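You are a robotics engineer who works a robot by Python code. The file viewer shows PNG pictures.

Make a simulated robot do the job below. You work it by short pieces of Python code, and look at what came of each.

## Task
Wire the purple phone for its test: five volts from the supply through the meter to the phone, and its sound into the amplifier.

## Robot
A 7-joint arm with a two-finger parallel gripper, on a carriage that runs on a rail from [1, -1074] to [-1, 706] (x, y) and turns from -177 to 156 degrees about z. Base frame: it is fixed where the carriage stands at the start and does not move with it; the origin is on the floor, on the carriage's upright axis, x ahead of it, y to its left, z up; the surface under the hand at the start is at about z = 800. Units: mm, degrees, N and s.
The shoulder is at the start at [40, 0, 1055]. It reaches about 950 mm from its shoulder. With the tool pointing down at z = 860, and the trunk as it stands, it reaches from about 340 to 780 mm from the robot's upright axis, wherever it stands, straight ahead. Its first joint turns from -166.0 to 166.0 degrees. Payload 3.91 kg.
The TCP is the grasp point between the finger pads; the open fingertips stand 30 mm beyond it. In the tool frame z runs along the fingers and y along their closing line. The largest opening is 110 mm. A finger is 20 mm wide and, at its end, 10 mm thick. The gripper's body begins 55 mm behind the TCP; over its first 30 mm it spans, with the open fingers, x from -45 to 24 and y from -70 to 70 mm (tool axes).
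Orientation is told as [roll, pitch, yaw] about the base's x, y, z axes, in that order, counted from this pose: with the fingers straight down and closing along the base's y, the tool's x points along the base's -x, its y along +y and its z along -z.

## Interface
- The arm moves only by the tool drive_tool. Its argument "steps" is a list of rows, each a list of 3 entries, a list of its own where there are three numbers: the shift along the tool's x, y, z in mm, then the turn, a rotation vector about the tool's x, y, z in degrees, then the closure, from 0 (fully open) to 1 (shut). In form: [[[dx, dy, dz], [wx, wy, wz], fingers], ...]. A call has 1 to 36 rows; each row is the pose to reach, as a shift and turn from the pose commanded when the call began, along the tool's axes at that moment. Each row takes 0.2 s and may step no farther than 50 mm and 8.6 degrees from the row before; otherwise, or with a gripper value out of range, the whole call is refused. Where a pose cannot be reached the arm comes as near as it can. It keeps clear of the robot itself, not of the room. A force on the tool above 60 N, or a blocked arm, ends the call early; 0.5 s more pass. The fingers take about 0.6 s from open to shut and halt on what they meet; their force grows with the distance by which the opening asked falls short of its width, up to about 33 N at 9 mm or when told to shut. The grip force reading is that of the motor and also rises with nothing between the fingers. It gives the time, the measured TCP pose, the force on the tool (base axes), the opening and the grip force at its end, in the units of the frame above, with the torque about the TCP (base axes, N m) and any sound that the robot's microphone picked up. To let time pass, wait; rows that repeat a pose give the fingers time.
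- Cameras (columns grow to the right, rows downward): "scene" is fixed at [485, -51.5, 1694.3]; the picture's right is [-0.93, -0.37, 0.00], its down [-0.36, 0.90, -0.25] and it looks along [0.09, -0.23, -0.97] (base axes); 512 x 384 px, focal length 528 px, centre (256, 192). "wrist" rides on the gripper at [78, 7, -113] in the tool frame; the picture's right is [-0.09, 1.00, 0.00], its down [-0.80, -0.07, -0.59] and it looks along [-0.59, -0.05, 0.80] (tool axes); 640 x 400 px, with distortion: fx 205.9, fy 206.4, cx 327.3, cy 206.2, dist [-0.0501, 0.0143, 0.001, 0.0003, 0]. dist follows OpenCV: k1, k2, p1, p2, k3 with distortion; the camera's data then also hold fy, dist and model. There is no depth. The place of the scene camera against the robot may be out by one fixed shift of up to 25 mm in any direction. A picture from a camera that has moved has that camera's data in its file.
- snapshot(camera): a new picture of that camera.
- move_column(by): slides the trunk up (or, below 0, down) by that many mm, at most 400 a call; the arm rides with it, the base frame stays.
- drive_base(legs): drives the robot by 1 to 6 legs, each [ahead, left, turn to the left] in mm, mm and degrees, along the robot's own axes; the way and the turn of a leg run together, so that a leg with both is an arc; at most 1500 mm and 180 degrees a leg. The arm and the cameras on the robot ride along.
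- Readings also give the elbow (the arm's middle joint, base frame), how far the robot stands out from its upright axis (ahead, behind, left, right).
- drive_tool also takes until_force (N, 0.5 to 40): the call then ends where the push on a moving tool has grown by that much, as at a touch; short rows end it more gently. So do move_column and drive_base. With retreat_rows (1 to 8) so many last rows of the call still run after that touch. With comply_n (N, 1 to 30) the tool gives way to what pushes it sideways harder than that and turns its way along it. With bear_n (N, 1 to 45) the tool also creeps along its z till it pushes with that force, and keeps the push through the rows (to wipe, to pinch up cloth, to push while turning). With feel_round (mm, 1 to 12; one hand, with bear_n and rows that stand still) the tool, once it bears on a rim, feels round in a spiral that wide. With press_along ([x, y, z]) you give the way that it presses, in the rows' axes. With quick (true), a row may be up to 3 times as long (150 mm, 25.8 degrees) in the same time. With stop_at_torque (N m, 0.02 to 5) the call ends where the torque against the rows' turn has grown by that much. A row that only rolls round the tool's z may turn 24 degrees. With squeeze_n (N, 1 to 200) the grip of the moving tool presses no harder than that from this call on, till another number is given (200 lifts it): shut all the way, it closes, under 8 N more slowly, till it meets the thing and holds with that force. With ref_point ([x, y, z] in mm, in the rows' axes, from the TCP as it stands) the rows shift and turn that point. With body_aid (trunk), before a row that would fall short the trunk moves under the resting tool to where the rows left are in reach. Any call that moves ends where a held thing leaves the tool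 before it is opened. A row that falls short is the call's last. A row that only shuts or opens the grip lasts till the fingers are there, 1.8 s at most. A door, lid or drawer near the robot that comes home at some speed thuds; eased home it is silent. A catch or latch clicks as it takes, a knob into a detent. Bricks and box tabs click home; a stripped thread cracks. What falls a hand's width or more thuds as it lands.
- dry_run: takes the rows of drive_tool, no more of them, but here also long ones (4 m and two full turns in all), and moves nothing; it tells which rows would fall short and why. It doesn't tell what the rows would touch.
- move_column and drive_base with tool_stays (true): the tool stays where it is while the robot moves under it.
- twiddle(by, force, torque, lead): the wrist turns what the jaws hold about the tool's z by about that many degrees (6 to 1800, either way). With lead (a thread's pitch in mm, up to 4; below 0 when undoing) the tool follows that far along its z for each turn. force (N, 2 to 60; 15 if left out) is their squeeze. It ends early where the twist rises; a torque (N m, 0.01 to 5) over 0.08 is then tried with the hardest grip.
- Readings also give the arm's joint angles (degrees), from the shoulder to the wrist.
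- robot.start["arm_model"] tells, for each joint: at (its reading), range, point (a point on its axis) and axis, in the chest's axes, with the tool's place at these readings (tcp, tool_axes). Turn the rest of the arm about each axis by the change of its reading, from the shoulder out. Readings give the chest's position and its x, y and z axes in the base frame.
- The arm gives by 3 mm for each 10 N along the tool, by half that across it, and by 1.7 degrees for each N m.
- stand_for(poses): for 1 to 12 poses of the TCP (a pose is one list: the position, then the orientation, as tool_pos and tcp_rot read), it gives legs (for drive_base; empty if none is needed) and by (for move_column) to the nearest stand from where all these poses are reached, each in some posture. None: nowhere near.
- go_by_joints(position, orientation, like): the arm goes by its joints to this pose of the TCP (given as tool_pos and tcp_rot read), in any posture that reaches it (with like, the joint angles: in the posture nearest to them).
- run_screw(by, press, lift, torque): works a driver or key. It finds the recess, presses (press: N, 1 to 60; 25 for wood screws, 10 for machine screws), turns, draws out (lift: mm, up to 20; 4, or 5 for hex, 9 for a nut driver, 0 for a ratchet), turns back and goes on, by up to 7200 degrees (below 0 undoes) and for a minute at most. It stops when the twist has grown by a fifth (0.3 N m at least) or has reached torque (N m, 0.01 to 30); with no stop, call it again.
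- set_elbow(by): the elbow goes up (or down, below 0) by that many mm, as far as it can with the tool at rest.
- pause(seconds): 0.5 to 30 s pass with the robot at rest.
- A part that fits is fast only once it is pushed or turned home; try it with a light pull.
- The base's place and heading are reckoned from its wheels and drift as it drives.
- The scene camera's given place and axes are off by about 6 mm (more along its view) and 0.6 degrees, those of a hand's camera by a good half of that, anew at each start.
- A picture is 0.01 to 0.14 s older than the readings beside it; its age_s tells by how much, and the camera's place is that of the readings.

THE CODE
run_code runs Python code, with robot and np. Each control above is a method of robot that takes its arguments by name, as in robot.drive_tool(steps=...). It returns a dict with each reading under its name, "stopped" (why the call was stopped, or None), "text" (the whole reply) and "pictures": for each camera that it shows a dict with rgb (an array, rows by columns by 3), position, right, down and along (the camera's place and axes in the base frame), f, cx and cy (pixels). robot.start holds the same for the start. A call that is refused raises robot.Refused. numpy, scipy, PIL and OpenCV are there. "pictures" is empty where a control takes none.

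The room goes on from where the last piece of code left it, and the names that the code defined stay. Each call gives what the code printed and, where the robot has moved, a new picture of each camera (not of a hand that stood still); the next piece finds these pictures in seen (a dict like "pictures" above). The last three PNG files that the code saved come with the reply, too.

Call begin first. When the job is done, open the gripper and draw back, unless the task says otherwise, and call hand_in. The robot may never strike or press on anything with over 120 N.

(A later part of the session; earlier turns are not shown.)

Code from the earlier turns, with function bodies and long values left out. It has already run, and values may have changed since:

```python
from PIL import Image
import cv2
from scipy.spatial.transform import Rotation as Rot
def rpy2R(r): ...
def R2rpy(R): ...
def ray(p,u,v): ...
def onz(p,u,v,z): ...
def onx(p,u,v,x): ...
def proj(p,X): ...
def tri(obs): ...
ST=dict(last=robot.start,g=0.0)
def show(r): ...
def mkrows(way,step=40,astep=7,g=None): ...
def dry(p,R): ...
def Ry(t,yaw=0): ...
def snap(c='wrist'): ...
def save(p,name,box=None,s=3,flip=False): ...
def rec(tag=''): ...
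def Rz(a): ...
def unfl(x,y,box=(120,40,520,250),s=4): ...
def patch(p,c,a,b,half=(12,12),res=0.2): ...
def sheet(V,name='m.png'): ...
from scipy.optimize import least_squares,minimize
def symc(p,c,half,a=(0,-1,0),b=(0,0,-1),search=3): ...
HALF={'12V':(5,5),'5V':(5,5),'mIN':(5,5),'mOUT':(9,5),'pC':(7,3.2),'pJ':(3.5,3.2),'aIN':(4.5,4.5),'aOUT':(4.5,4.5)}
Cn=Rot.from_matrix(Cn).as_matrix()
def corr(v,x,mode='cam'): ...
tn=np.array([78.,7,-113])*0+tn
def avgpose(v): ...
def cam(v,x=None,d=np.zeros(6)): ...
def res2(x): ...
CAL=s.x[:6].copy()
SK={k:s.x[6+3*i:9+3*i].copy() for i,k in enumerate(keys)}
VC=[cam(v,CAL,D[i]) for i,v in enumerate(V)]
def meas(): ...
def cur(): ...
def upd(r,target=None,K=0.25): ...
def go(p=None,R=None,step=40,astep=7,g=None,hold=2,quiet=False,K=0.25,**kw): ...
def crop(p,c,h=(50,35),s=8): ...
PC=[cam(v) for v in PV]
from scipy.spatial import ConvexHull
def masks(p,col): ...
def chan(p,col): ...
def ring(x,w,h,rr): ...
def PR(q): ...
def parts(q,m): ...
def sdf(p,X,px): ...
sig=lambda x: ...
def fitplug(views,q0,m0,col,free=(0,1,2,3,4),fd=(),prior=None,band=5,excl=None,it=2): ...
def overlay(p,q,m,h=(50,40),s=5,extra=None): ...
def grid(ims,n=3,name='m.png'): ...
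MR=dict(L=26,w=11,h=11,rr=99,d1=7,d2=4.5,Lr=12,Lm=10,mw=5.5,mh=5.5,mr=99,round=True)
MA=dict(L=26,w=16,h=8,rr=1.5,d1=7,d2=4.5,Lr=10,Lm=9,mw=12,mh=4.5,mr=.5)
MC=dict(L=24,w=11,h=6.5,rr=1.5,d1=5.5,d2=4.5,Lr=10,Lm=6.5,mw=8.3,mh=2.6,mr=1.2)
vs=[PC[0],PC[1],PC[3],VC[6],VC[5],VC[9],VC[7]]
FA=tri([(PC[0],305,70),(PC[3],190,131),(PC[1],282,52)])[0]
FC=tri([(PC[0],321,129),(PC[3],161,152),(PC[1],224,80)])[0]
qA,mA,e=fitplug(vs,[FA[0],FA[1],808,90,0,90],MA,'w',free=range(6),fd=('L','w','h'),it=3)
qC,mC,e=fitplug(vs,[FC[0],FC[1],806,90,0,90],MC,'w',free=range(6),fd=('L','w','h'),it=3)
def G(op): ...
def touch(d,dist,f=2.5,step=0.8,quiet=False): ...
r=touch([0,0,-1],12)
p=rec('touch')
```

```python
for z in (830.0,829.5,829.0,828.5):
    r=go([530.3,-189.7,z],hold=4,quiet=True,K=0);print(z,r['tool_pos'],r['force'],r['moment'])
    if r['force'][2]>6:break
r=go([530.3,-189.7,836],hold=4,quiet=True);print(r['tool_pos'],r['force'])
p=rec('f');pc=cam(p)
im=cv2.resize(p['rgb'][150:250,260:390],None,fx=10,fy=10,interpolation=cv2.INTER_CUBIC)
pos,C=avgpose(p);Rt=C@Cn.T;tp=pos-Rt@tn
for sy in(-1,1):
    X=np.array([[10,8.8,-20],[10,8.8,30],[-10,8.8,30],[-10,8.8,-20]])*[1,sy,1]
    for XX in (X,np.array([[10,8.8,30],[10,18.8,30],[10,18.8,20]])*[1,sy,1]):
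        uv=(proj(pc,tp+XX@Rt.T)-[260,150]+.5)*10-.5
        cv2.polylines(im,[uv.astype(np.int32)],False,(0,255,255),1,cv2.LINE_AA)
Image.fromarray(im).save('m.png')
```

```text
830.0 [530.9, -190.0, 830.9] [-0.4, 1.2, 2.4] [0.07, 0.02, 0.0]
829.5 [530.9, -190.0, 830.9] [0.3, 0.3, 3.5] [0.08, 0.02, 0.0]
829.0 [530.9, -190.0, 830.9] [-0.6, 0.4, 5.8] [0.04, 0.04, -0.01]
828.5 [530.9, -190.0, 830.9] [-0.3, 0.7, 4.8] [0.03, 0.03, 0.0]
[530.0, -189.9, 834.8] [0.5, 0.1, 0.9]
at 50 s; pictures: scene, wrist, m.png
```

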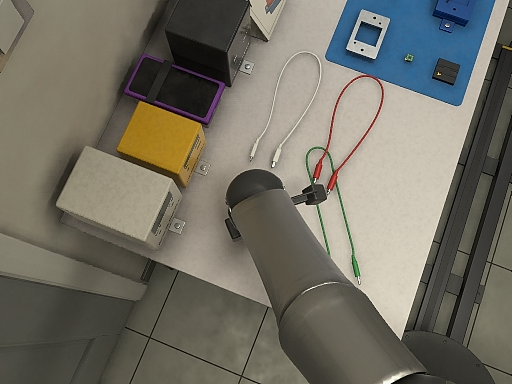

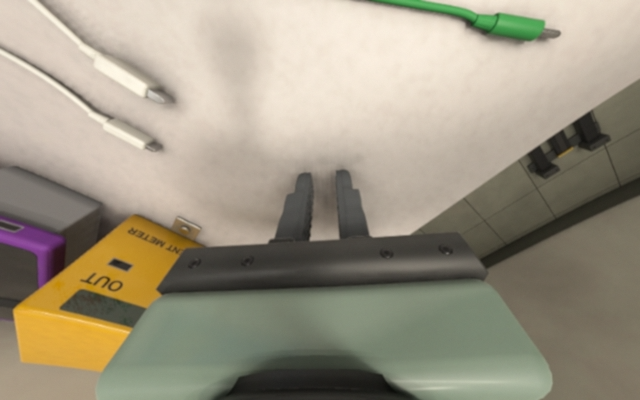

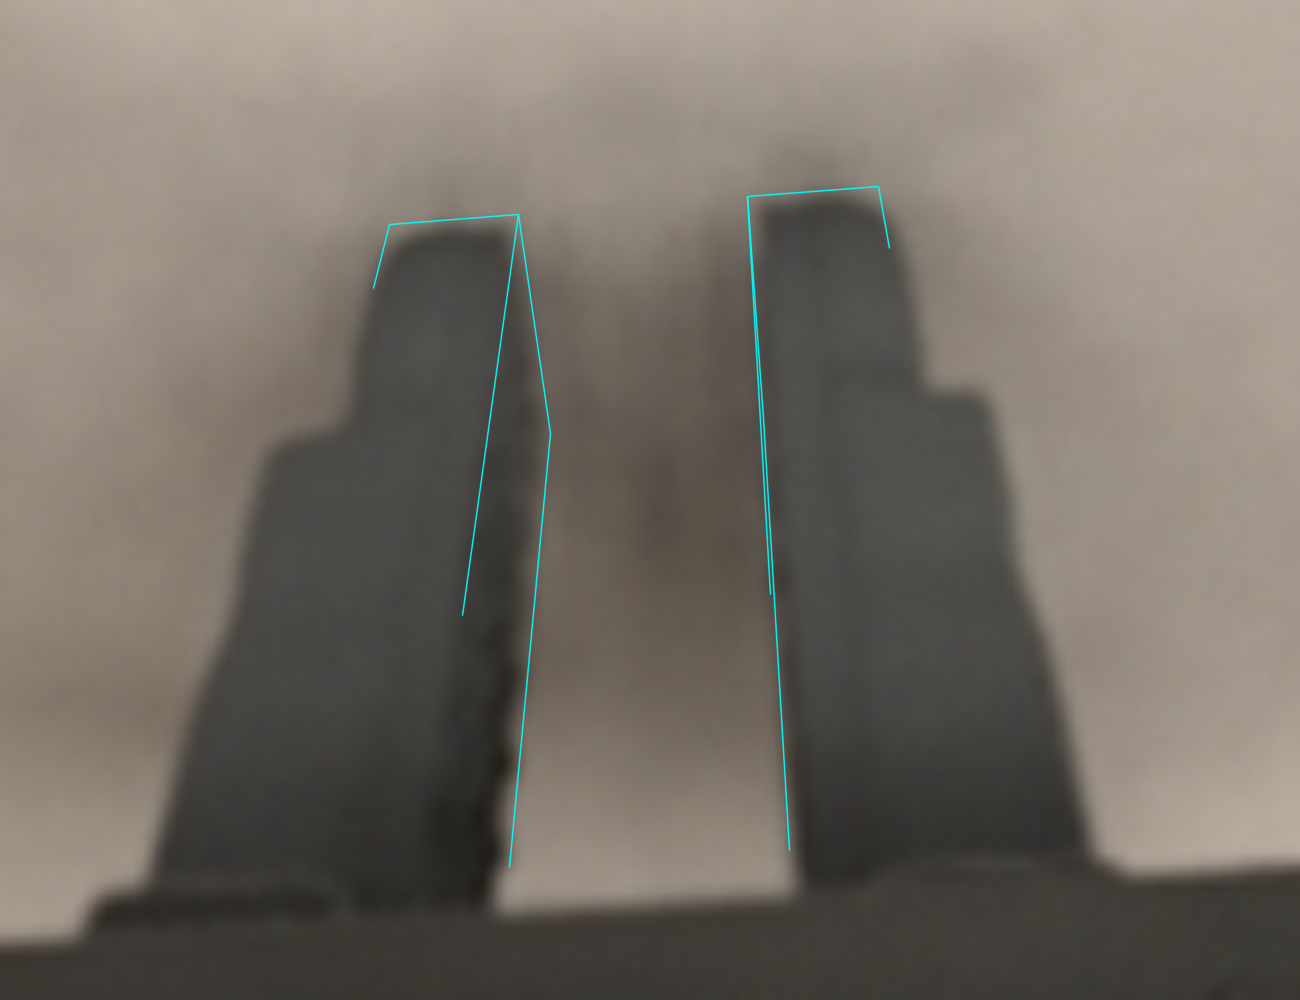

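```python
go([500,-260,880],Ry(8,80),quiet=True)
go([470,-318,860],Ry(8,94),g=G(60),hold=3)
p=cam(rec('r1'))
def top(p,c,half=60,z=802,res=0.15):
    # base x up, base y to the left
    im=patch(p,[c[0],c[1],z],[0,-1,0],[-1,0,0],(half,half),res).copy()
    st=10 if half<=70 else 50
    for x in range(int(np.ceil((c[0]-half)/st))*st,int(c[0]+half),st):
        v=int((c[0]+half-x)/res);cv2.line(im,(0,v),(12,v),(0,0,255),1);cv2.putText(im,str(x),(14,v+4),0,0.4,(0,0,255),1)
    for y in range(int(np.ceil((c[1]-half)/st))*st,int(c[1]+half),st):
        u=int((c[1]+half-y)/res);cv2.line(im,(u,0),(u,12),(0,0,255),1);cv2.putText(im,str(y),(u-18,24),0,0.4,(0,0,255),1)
    return im
grid([top(p,[460,-325],55),top(PC[4],[460,-325],55)],2)
```

```text
{'stopped': None, 't': 52.7, 'tool_pos': [469.1, -318.8, 859.9], 'tcp_rot': [0.0, -8.1, 94.0], 'force': [-0.3, 0.8, -0.2], 'moment': [0.02, 0.01, 0.01], 'opening': 59.7, 'finger_force': 0.1, 'joint angles': [27.3, 44.0, -16.0, 95.6, 22.5, 49.6, -149.5]}
at 53 s; pictures: scene, wrist, m.png
```

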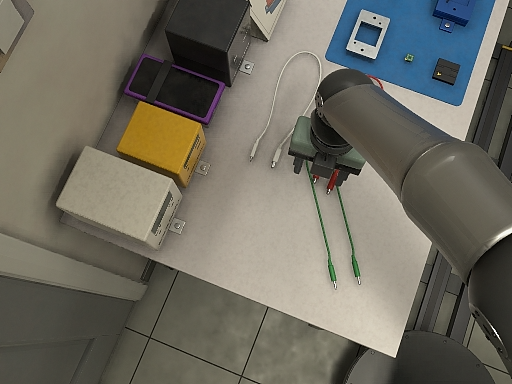

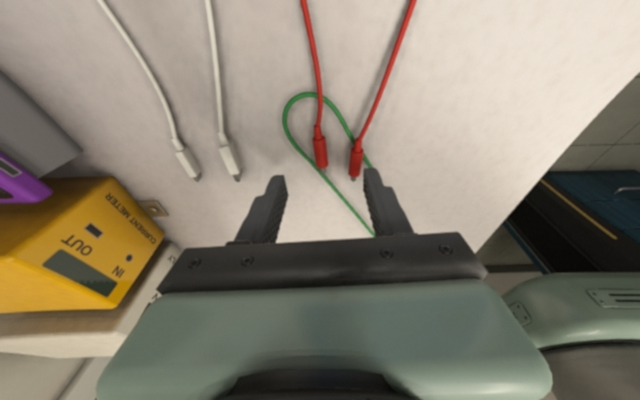

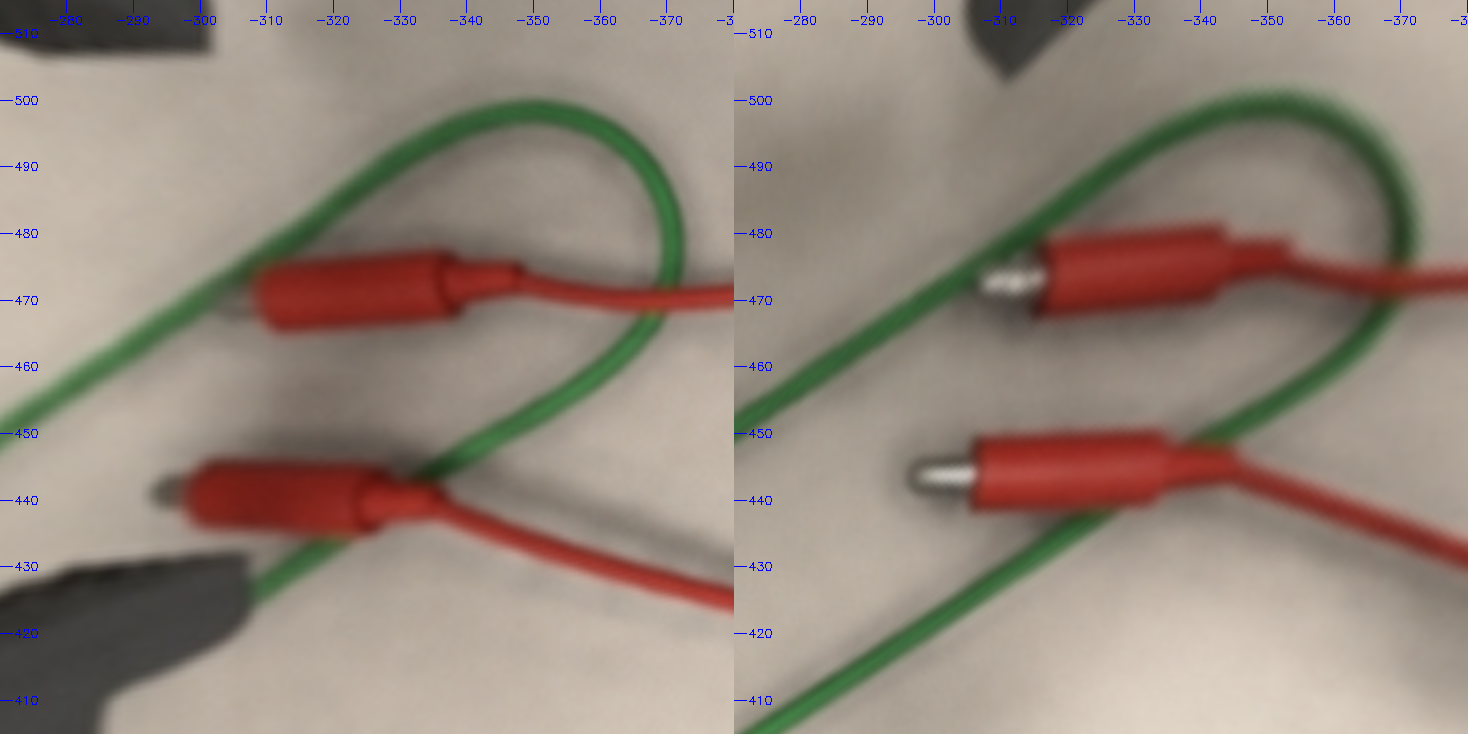

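```python
MR.update(L=25.3,w=10.5,h=10.5,d1=7,d2=4.8,Lr=10.5,Lm=9.5)
def gpose(q,back,ztip,t):
    R=Ry(t,q[3]);a=np.radians(q[3]);c=np.array([q[0]-back*np.cos(a),q[1]-back*np.sin(a),ztip])
    return c-30*R[:,2],R
q,m,e=fitplug(PC[2:5]+[p],qr1,MR,'r');print(q,e)
gp,gR=gpose(q,16.5,803.4,15)
go(gp+[0,0,14],gR,g=G(18),hold=4)
p2=cam(rec('r1h'))
q2,m,e=fitplug([p2],np.r_[q[:2],805,q[3],-1,0],MR,'r',free=(0,1,3));print(q2,e)
grid([overlay(p2,q,MR,s=7),overlay(p2,q2,MR,s=7)],2)
```

```text
[ 470.19 -313.66  805.13   94.54   -2.61    0.  ] 0.2176071642195495
{'stopped': None, 't': 53.8, 'tool_pos': [472.2, -337.0, 845.7], 'tcp_rot': [-0.1, -14.9, 94.5], 'force': [0.1, 0.1, 0.0], 'moment': [0.02, -0.02, 0.01], 'opening': 18.5, 'finger_force': 0.0, 'joint angles': [32.9, 49.2, -13.3, 88.0, 24.2, 57.4, -152.7]}
[ 469.71 -313.32  805.     95.09   -1.      0.  ] 0.17535119066042634
at 54 s; pictures: scene, wrist, m.png
```

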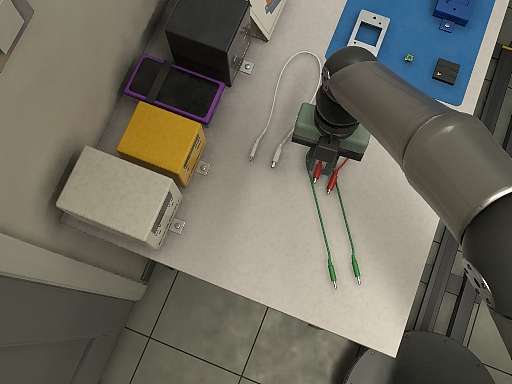

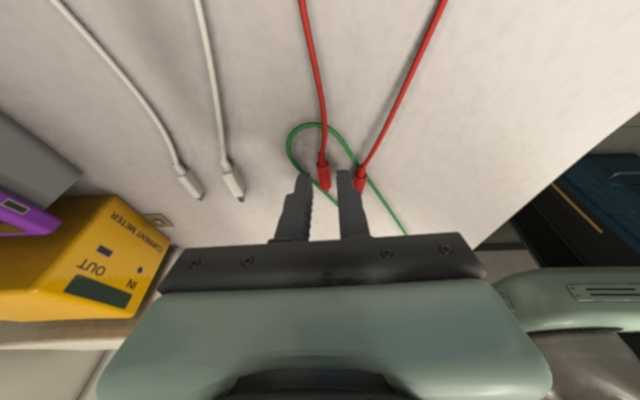

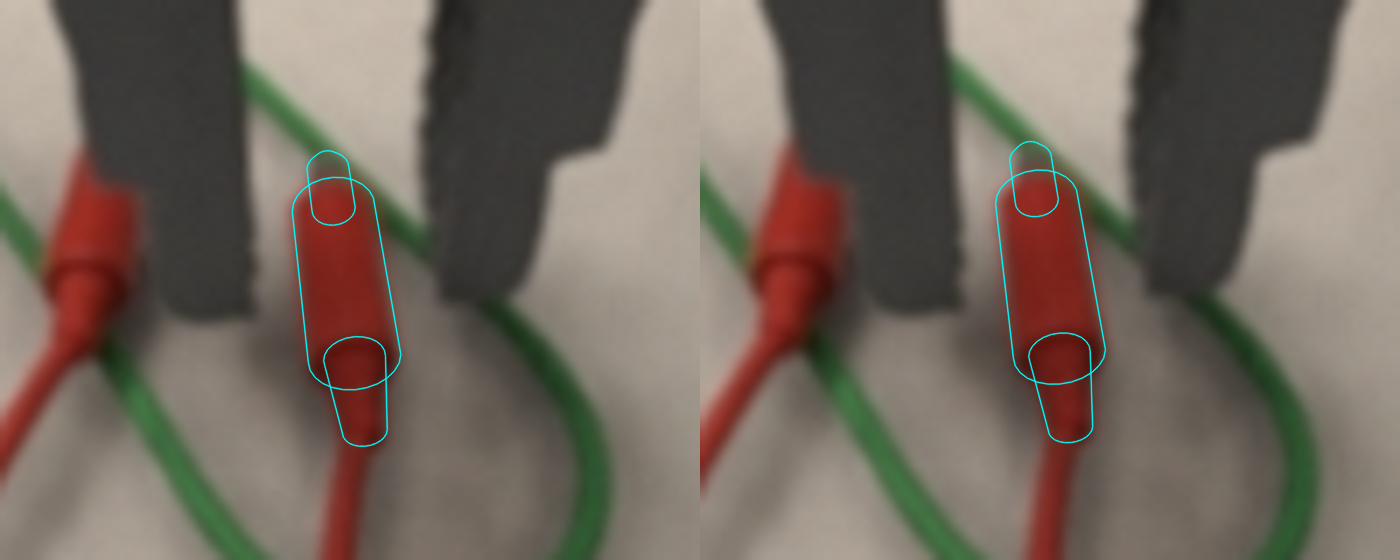

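```python
go(g=G(15),hold=2,quiet=True)
gp,gR=gpose((q+q2)/2,16.5,803.3,15)
r=go(gp,gR,step=2,hold=3,until_force=3)
pa=cam(rec('r1pre'))
save(pa,'m.png',(270,130,380,240),8,True)
```

```text
{'stopped': None, 't': 56.8, 'tool_pos': [472.1, -337.0, 832.7], 'tcp_rot': [0.1, -15.0, 95.0], 'force': [-0.3, -0.3, -0.1], 'moment': [0.0, 0.03, 0.0], 'opening': 14.3, 'finger_force': 0.1, 'joint angles': [33.2, 50.5, -12.8, 87.8, 24.2, 56.3, -153.3]}
at 57 s; pictures: scene, wrist, m.png
```

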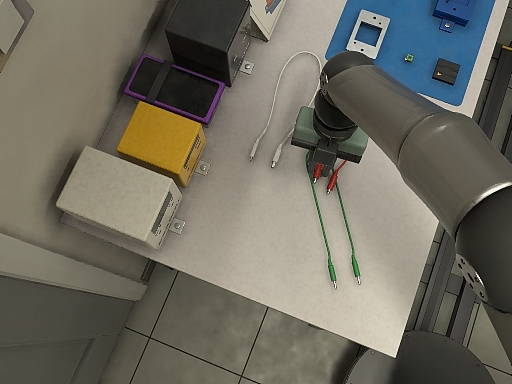

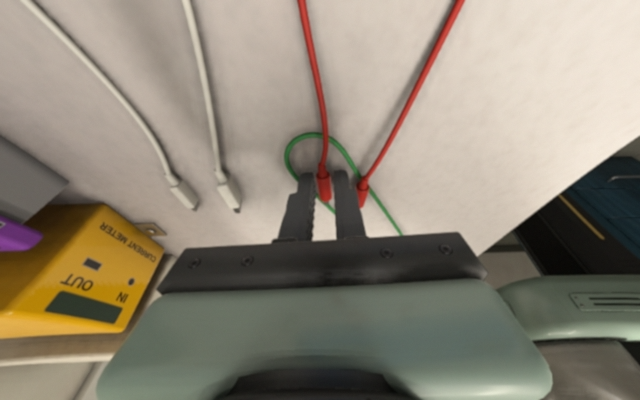

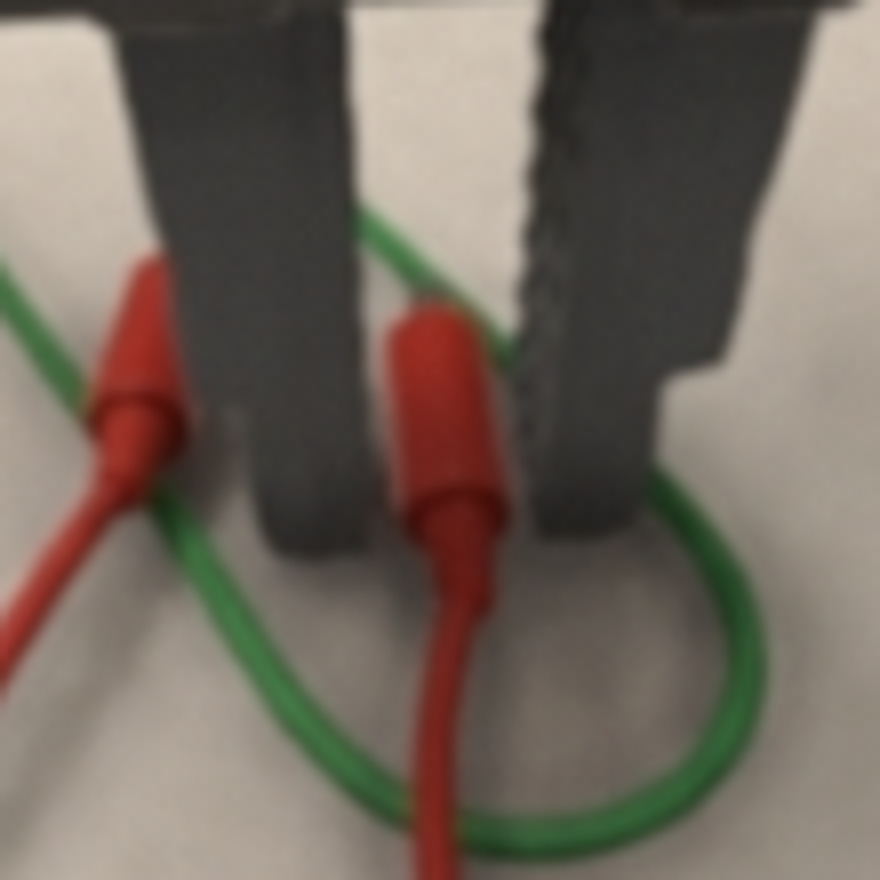

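```python
def toolpose(v):
    pos,C=avgpose(v);Rt=C@Cn.T;return pos-Rt@tn,Rt
def toolcam(v):
    # camera in the tool frame
    q=dict(v);q['position']=tn+CAL[:3];C=Cn@Rot.from_rotvec(CAL[3:6],degrees=True).as_matrix();q['right'],q['down'],q['along']=C.T;return q
def handcam(v,t):
    # camera in a level frame at the fingertip centre for a hand tilted by t (x ahead)
    q=toolcam(v);R=Ry(t);q['position']=R@(q['position']-[0,0,30])
    for k in('right','down','along'): q[k]=R@q[k]
    return q
r=go(g=1,hold=3)
pb=rec('r1grip')
p0,R0_=cur()
r=go(p0+[0,0,35],step=8,hold=3)
pc=rec('r1lift')
out=[]
for v in (pb,pc):
    h=handcam(v,15)
    qq,_,e=fitplug([h],[16.5,0,1.7,0,-2,0],MR,'r',free=(0,1,3));print(qq,e)
    q3,_,e=fitplug([h],qq,MR,'r',free=(0,1,2,3,4));print(q3,e)
    out.append(overlay(h,qq,MR,s=7))
grid(out,2)
```

```text
{'stopped': None, 't': 58.0, 'tool_pos': [471.9, -337.2, 832.3], 'tcp_rot': [0.1, -15.0, 95.0], 'force': [-0.4, -0.3, 0.3], 'moment': [-0.01, -0.01, 0.02], 'opening': 9.7, 'finger_force': 33.3, 'joint angles': [32.4, 50.9, -14.1, 87.7, 25.4, 56.5, -154.2]}
{'stopped': None, 't': 59.7, 'tool_pos': [472.0, -337.0, 866.0], 'tcp_rot': [0.1, -15.0, 95.0], 'force': [0.5, -0.5, -0.2], 'moment': [0.0, 0.01, -0.01], 'opening': 9.7, 'finger_force': 33.3, 'joint angles': [32.1, 47.4, -14.4, 87.8, 24.0, 59.6, -152.8]}
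[17.27 -0.56  1.7  -0.92 -2.    0.  ] 0.2525902674638954
[28.   -1.39 -7.03 -0.58  4.84  0.  ] 0.2170529580543245
[17.68 -0.77  1.7  -1.43 -2.    0.  ] 0.3028503835044933
[ 33.17  -1.94 -10.13  -0.28  14.82   0.  ] 0.23778803321557562
at 60 s; pictures: scene, wrist, m.png
```

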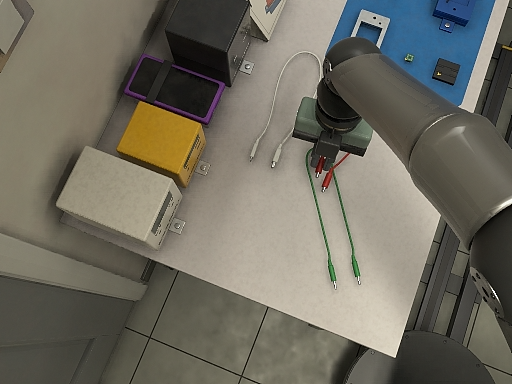

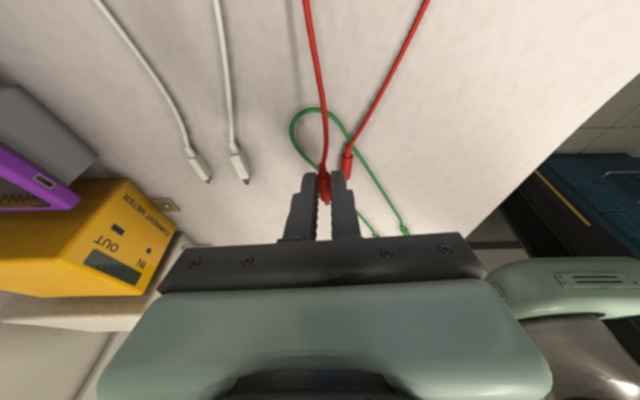

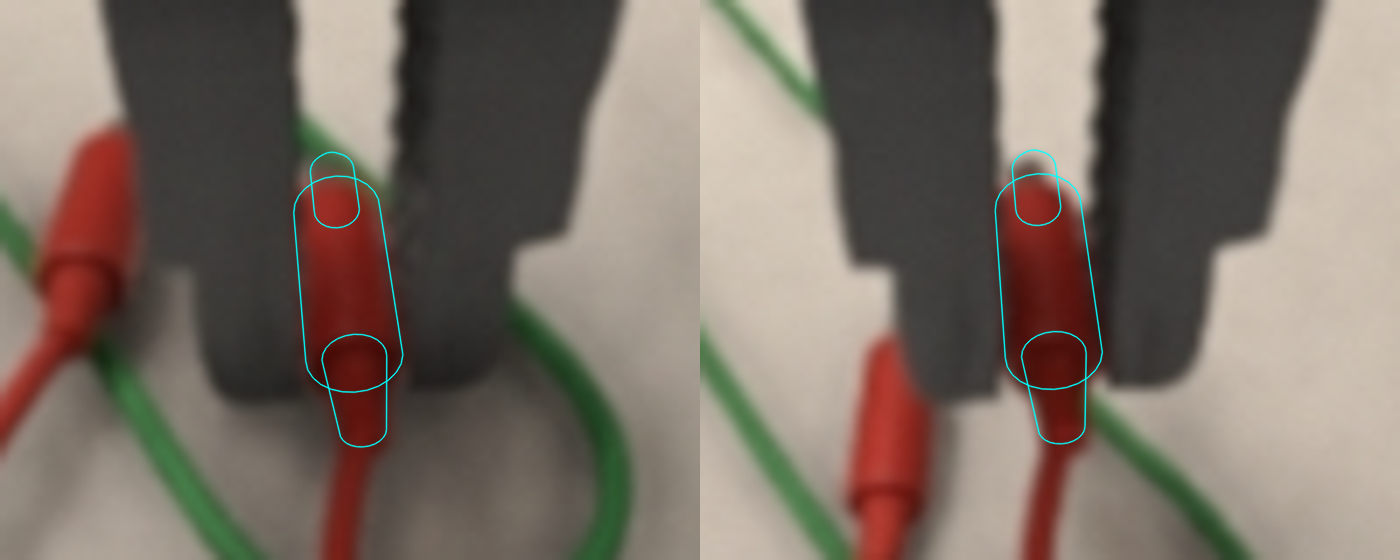

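```python
HOLD=dict(t=15,q=np.array([17,0,1.7,0,-2,0.]),m=MR)
def tip_tool():
    q=HOLD['q'];tip=q[:3]+PR(q)[:,0]*HOLD['m']['Lm']
    return Ry(HOLD['t']).T@tip+[0,0,30]
def Rins(yaw=0,pitch=0,roll=0):
    # tool orientation that gives the plug this yaw/pitch/roll
    q=HOLD['q'].copy()
    return PR([0,0,0,yaw,pitch,roll])@PR(q).T@Ry(HOLD['t'])
def tipgo(X,yaw=0,pitch=0,roll=0,**kw):
    R=Rins(yaw,pitch,roll);return go(np.array(X,float)-R@tip_tool(),R,**kw)
def tipnow(v=None):
    p,R=cur() if v is None else toolpose(v)
    return p+R@tip_tool()
print(tipnow(),R2rpy(Rins()))
tipgo([510,-260,865],65,step=15,astep=5,hold=0,quiet=True)
tipgo([575,-239,865],25,step=15,astep=5,hold=0,quiet=True)
tipgo([645,-239,850],0,step=15,astep=5,hold=3)
v=rec('pre');print(tipnow(v))
save(v,'m.png',(250,120,400,240),8,True)
```

```text
[ 469.02 -303.19  839.41] [  0. -17.   0.]
{'stopped': None, 't': 65.7, 'tool_pos': [610.2, -237.9, 876.9], 'tcp_rot': [0.1, -16.9, -0.2], 'force': [0.0, -0.3, 0.6], 'moment': [0.06, 0.01, 0.01], 'opening': 9.8, 'finger_force': 33.0, 'joint angles': [4.4, 47.0, -29.8, 93.2, 49.6, 37.7, -61.1]}
[ 645.43 -237.93  850.73]
at 66 s; pictures: scene, wrist, m.png
```

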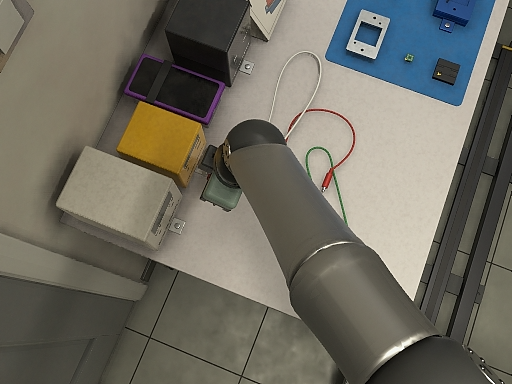

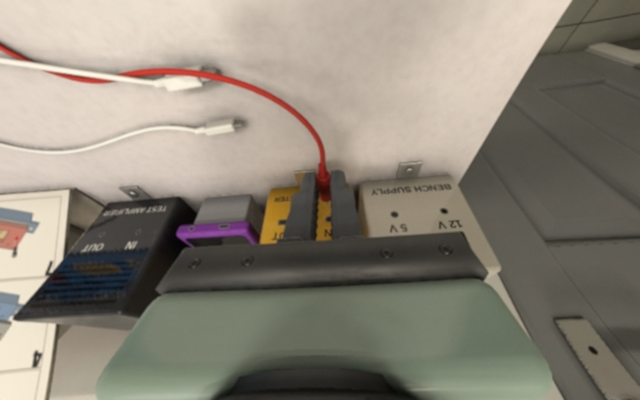

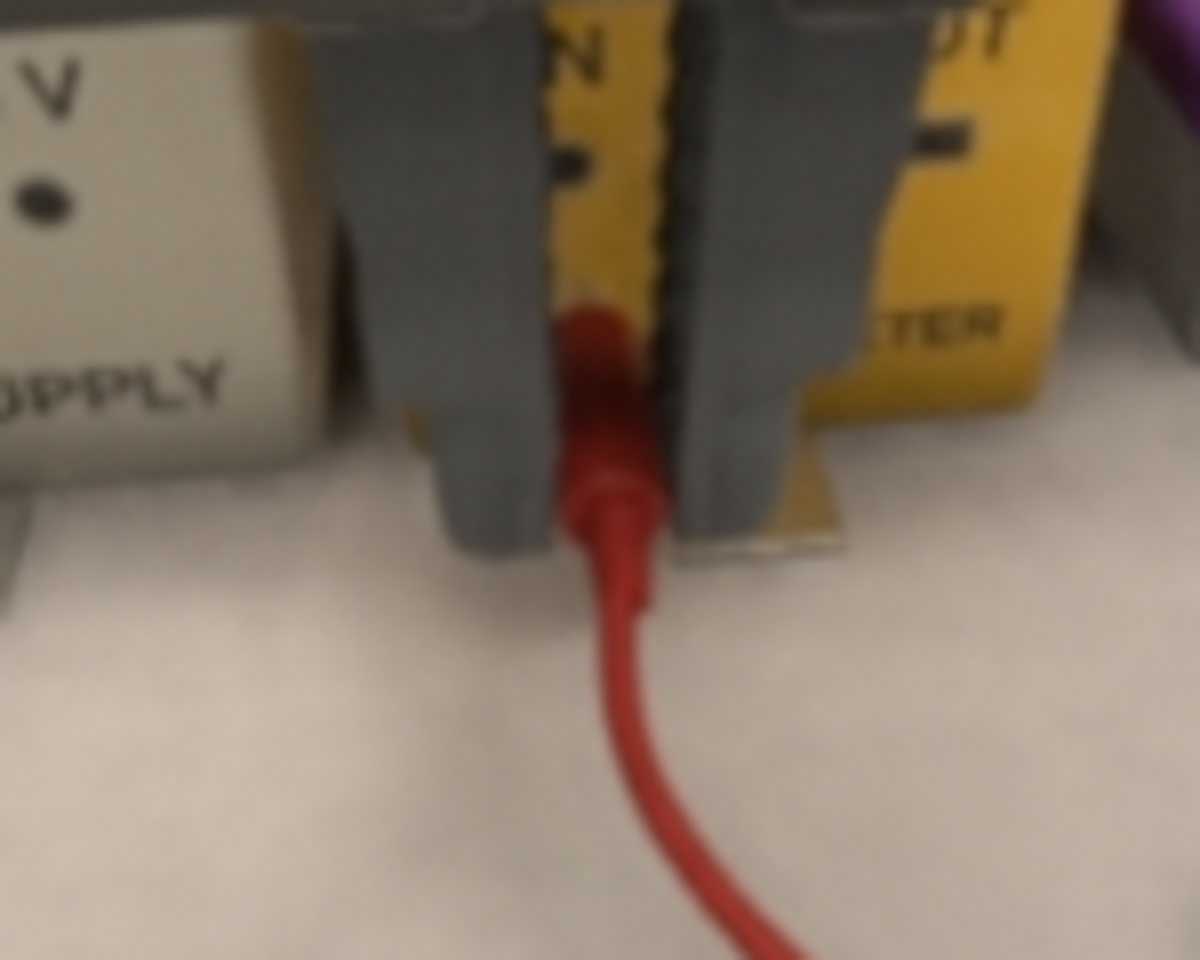

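```python
def locate(v,ks,verbose=True):
    c=cam(v);ob=[]
    for k in ks:
        uv0=proj(c,SK[k])
        if not(5<uv0[0]<635 and 5<uv0[1]<240): continue
        uv,cost,d=symc(c,SK[k],HALF[k],search=1.5)
        if verbose:print('  ',k,round(cost,2),d)
        if cost<0.25: ob.append((k,uv,0.08 if cost<0.05 else 0.15))
    def rs(d):
        cc=cam(v,CAL,d)
        return np.concatenate([(proj(cc,SK[k])-uv)/w for k,uv,w in ob]+[d/[.45,.45,.45,.06,.06,.06]])
    d=least_squares(rs,np.zeros(6),loss='soft_l1',f_scale=2).x
    cc=cam(v,CAL,d);C=np.c_[cc['right'],cc['down'],cc['along']]@Rot.from_rotvec(CAL[3:6],degrees=True).as_matrix().T
    Rt=C@Cn.T;tp=cc['position']-Rt@(tn+CAL[:3])
    if verbose:print('d',d,'tip',tp+Rt@tip_tool(),'rpy',R2rpy(Rt),'est tip',tipnow())
    return tp,Rt,cc
tp,Rt,cc=locate(v,['12V','5V','pC','pJ','aIN'])
ST['cmd']=(tp,Rt)
tipgo(SK['mIN']-[3,0,0],step=6,hold=4,K=0)
v=rec('pre');tp,Rt,cc=locate(v,['12V','5V','pC','pJ','aIN'])
save(v,'m.png',(280,150,370,240),10,True)
```

```text
12V 0.01 [-0.66 -0.53]
   5V 0.0 [-0.54 -0.38]
   pC 0.25 [-0.27 -0.43]
   pJ 0.19 [-0.13 -0.47]
   aIN 0.07 [ 0.27 -0.45]
d [ 0.42 -0.45 -0.66  0.02  0.   -0.01] tip [ 645.81 -238.36  850.04] rpy [  0.1  -16.91  -0.26] est tip [ 645.09 -238.74  850.11]
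{'stopped': None, 't': 67.4, 'tool_pos': [631.2, -239.0, 876.8], 'tcp_rot': [0.1, -16.9, -0.2], 'force': [-0.1, -0.2, -0.6], 'moment': [0.03, 0.0, -0.03], 'opening': 9.7, 'finger_force': 33.0, 'joint angles': [3.8, 49.8, -31.1, 88.3, 49.5, 40.2, -58.8]}
   12V 0.01 [-1.18 -0.82]
   5V 0.0 [-1.23 -0.66]
   pC 0.17 [-1.58 -0.52]
   pJ 0.23 [-1.63 -0.57]
   aIN 0.08 [-1.36 -0.46]
d [-0.14 -1.25 -0.46  0.02 -0.02 -0.04] tip [ 666.72 -240.26  850.14] rpy [  0.1  -16.89  -0.23] est tip [ 666.96 -239.02  849.82]
at 67 s; pictures: scene, wrist, m.png
```

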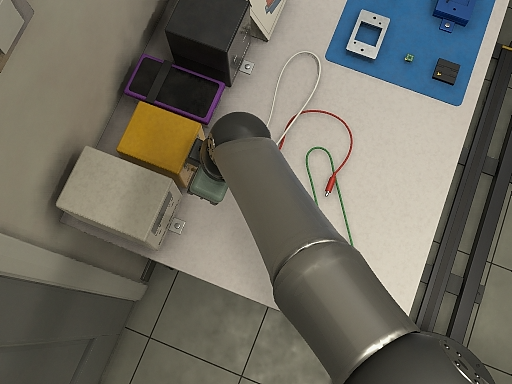

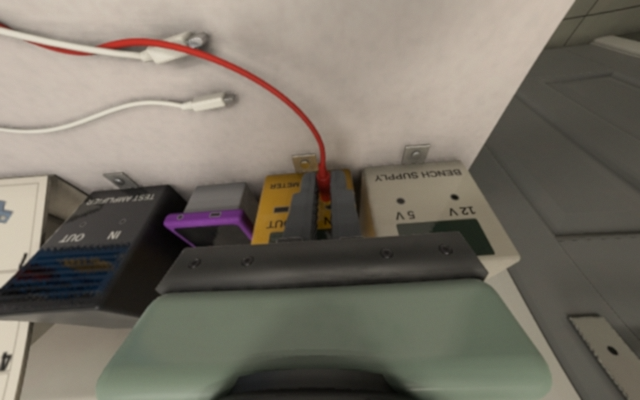

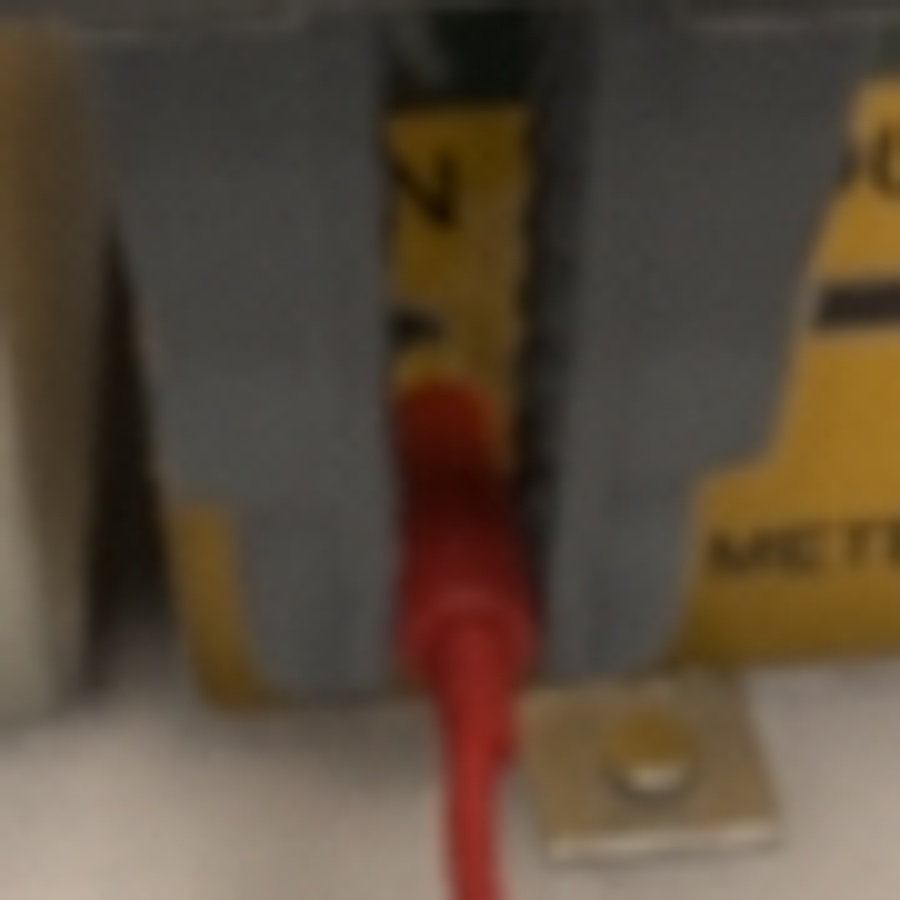

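```python
def servo(X,ks,n=4,tol=0.3,yaw=0,pitch=0,roll=0):
    for i in range(n+1):
        v=rec('sv');tp,Rt,cc=locate(v,ks,False);ST['cmd']=(tp,Rt)
        e=np.array(X)-tipnow();print('err',e,R2rpy(Rt))
        if np.abs(e[1:]).max()<tol and abs(e[0])<1 or i==n: return v,cc
        tipgo(X,yaw,pitch,roll,step=3,hold=3,K=0,quiet=True)
KS=['12V','5V','pC','pJ','aIN']
v,cc=servo(SK['mIN']-[2.5,0,0],KS)
def push(d,f,step=0.7,**kw):
    p,R=cur();r=go(p+np.array(d,float),R,step=step,hold=2,until_force=f,K=0,quiet=True,**kw)
    print('push',r['stopped'] is not None,r['force'],r['moment'],r['opening'],'tip',meas()[0]+meas()[1]@tip_tool());return r
r=push([9,0,0],4)
v=rec('in');locate(v,KS,True);save(v,'m.png',(280,150,370,240),10,True)
```

```text
err [ 0.73  1.23 -0.3 ] [  0.1  -16.89  -0.23]
err [ 0.18 -0.27 -0.42] [ -0.39 -17.     0.43]
err [-0.52  0.22  0.68] [  0.27 -17.41  -0.23]
err [ 0.7  -0.62  0.  ] [  0.07 -16.89   0.32]
err [-0.57  0.16  0.09] [  0.06 -16.99  -0.15]
{'stopped': "stopped in row 13: the force on the tool changed by as much as was asked; the commanded pose now lies on the row's line, as far along as the tool got", 't': 74.0, 'tool_pos': [639.1, -238.5, 877.6], 'tcp_rot': [0.2, -17.0, -0.1], 'force': [-1.0, -0.6, -0.4], 'moment': [0.02, 0.01, 0.02], 'opening': 9.7, 'finger_force': 32.6, 'joint angles': [3.7, 50.6, -31.1, 86.7, 49.0, 40.8, -57.6]}
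push True [-1.0, -0.6, -0.4] [0.02, 0.01, 0.02] 9.7 tip [ 674.3  -238.44  851.2 ]
   12V 0.0 [-0.39 -1.49]
   5V 0.0 [-0.39 -1.31]
   pC 0.16 [-0.7  -1.37]
   pJ 0.27 [-0.49 -1.15]
   aIN 0.05 [-0.46 -1.08]
d [-0.04 -0.4  -1.17  0.03 -0.02 -0.04] tip [ 674.27 -238.93  849.62] rpy [  0.12 -16.92  -0.14] est tip [ 674.3  -238.44  851.2 ]
at 74 s; pictures: scene, wrist, m.png
```

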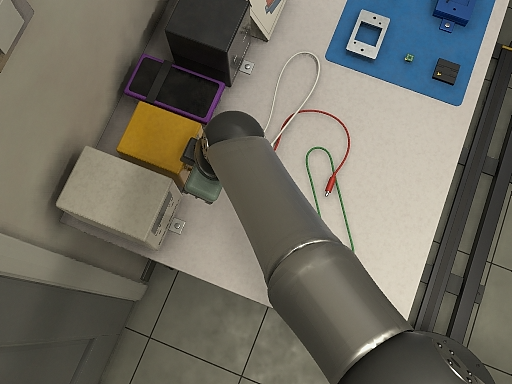

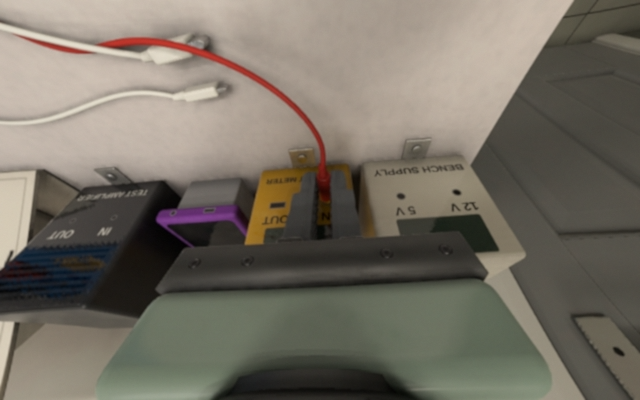

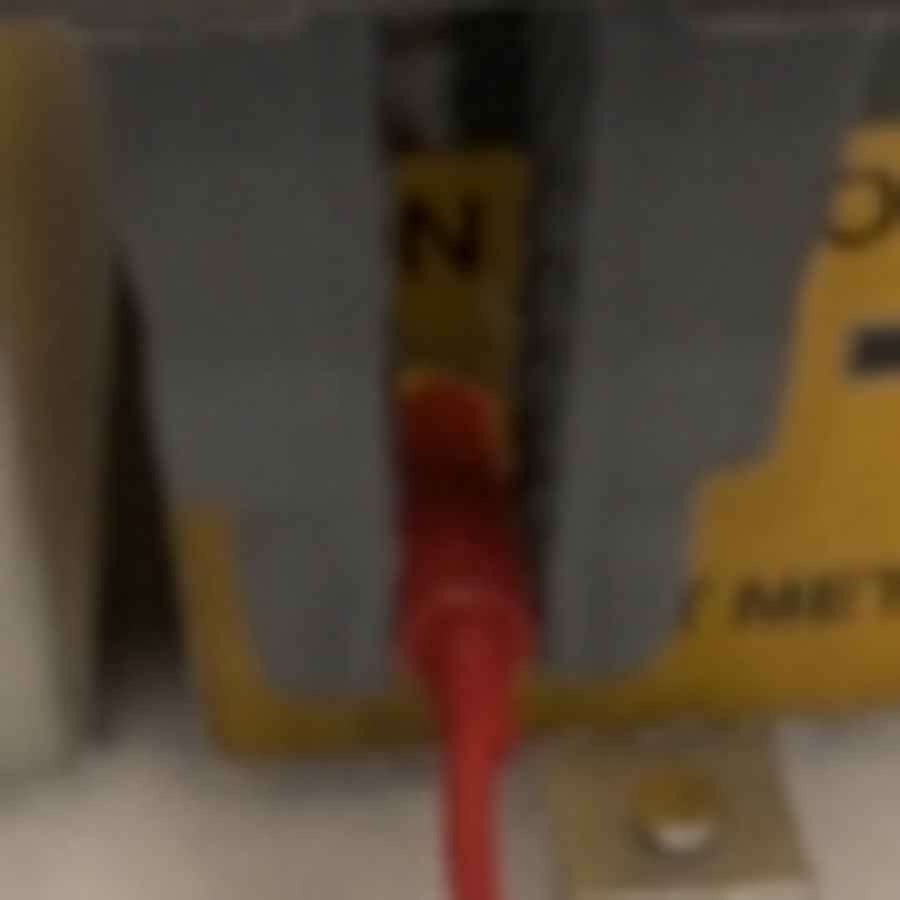

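```python
def sync(ks=None):
    v=rec('sy');tp,Rt,cc=locate(v,ks or KS,False);ST['cmd']=(tp,Rt);return v,cc
def press(n,dx=1.0,fmax=16,ks=None):
    for i in range(n):
        p,R=cur();r=go(p+[dx,0,0],R,step=1,hold=3,K=0,quiet=True)
        v=rec('pr');tp,Rt,cc=locate(v,ks or KS,False)
        print('cmd',tipnow(),'seen',tp+Rt@tip_tool(),'F',r['force'],'M',r['moment'],r['opening'],[l for l in r['text'].split('\n') if 'sound' in l or 'click' in l or 'hear' in l])
        if -r['force'][0]>fmax or r['stopped']:break
    return v
sync()
v=press(9,fmax=14)
save(v,'m.png',(280,150,370,240),10,True)
```

```text
cmd [ 675.27 -238.92  849.62] seen [ 674.29 -238.88  849.62] F [-2.9, 0.9, 0.4] M [0.05, 0.05, 0.05] 9.7 []
cmd [ 676.27 -238.92  849.62] seen [ 674.49 -238.85  849.59] F [-6.0, 1.9, -0.1] M [0.04, 0.11, 0.04] 9.7 []
cmd [ 677.27 -238.92  849.62] seen [ 675.18 -238.89  849.61] F [-4.1, 1.1, 0.0] M [0.02, 0.13, 0.05] 9.7 []
cmd [ 678.27 -238.92  849.62] seen [ 675.38 -238.94  849.67] F [-5.4, 1.3, 0.2] M [0.04, 0.16, 0.01] 9.7 []
cmd [ 679.27 -238.92  849.62] seen [ 675.74 -238.96  849.66] F [-7.9, 3.1, 0.2] M [0.05, 0.23, 0.09] 9.7 []
cmd [ 680.27 -238.92  849.62] seen [ 676.4  -238.94  849.65] F [-9.6, 2.5, 1.1] M [0.05, 0.27, 0.05] 9.7 []
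cmd [ 681.27 -238.92  849.62] seen [ 677.01 -238.87  849.57] F [-11.0, 2.3, 0.4] M [0.01, 0.32, 0.08] 9.7 []
cmd [ 682.27 -238.92  849.62] seen [ 677.28 -238.87  849.56] F [-12.0, 1.0, 0.6] M [0.06, 0.28, 0.06] 9.7 []
cmd [ 683.27 -238.92  849.62] seen [ 680.23 -238.9   849.54] F [-9.0, 1.7, 0.7] M [0.05, 0.24, 0.06] 9.7 ['heard: snap']
at 82 s; pictures: scene, wrist, m.png
```

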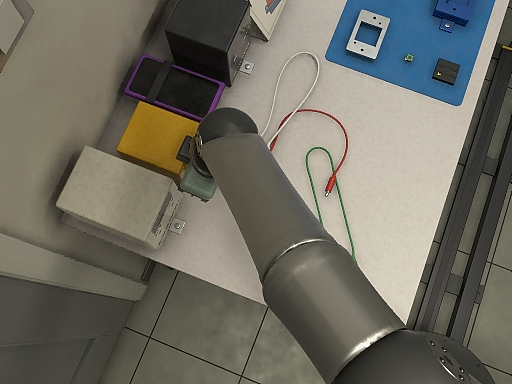

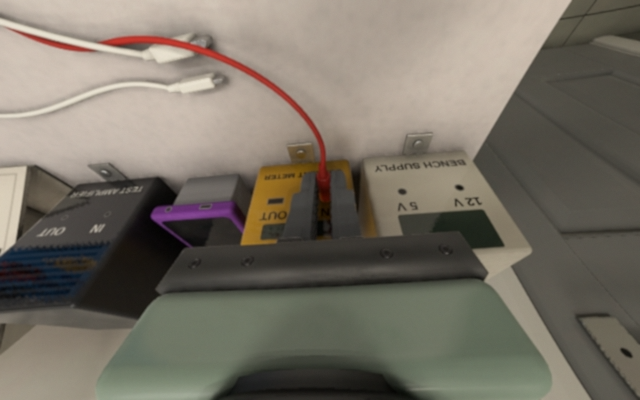

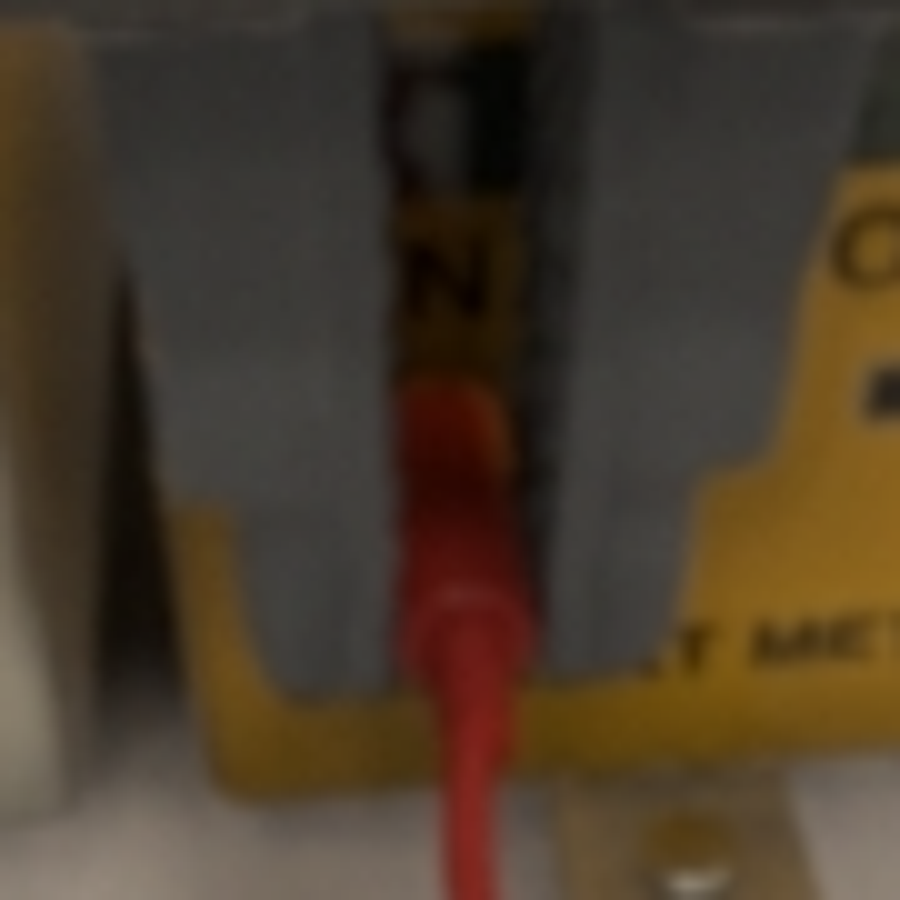

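```python
v=press(2,fmax=14)
def relax(ks=None):
    v=rec('pr');tp,Rt,cc=locate(v,ks or KS,False)
    p,R=cur();r=go([tp[0]-0.1,p[1],p[2]],R,step=1,hold=3,K=0,quiet=True);print('relaxed',r['force'],r['moment'])
def release(op=20,up=45,back=8):
    r=go(g=G(op),hold=3,quiet=True);print('open',r['force'],r['opening'])
    p,R=cur();r=go(p+[-back*0.3,0,15],step=5,hold=0,quiet=True);r=go(p+[-back,0,up],step=10,hold=2,quiet=True);print(r['force'])
relax();release(20)
go([560,-230,930],Ry(15,0),g=G(60),quiet=True)
v=cam(rec('look'));save(v,'m.png',(120,0,520,250),4,True)
```

```text
cmd [ 684.27 -238.92  849.62] seen [ 680.91 -238.93  849.52] F [-9.7, 3.0, 0.0] M [0.1, 0.19, 0.08] 9.7 []
cmd [ 685.27 -238.92  849.62] seen [ 681.12 -238.95  849.53] F [-10.7, 1.8, 0.7] M [0.07, 0.18, 0.08] 9.7 []
relaxed [-3.2, 1.7, -2.4] [0.02, 0.13, 0.04]
open [0.4, 0.1, -0.2] 19.8
[0.4, -0.2, -0.3]
at 90 s; pictures: scene, wrist, m.png
```

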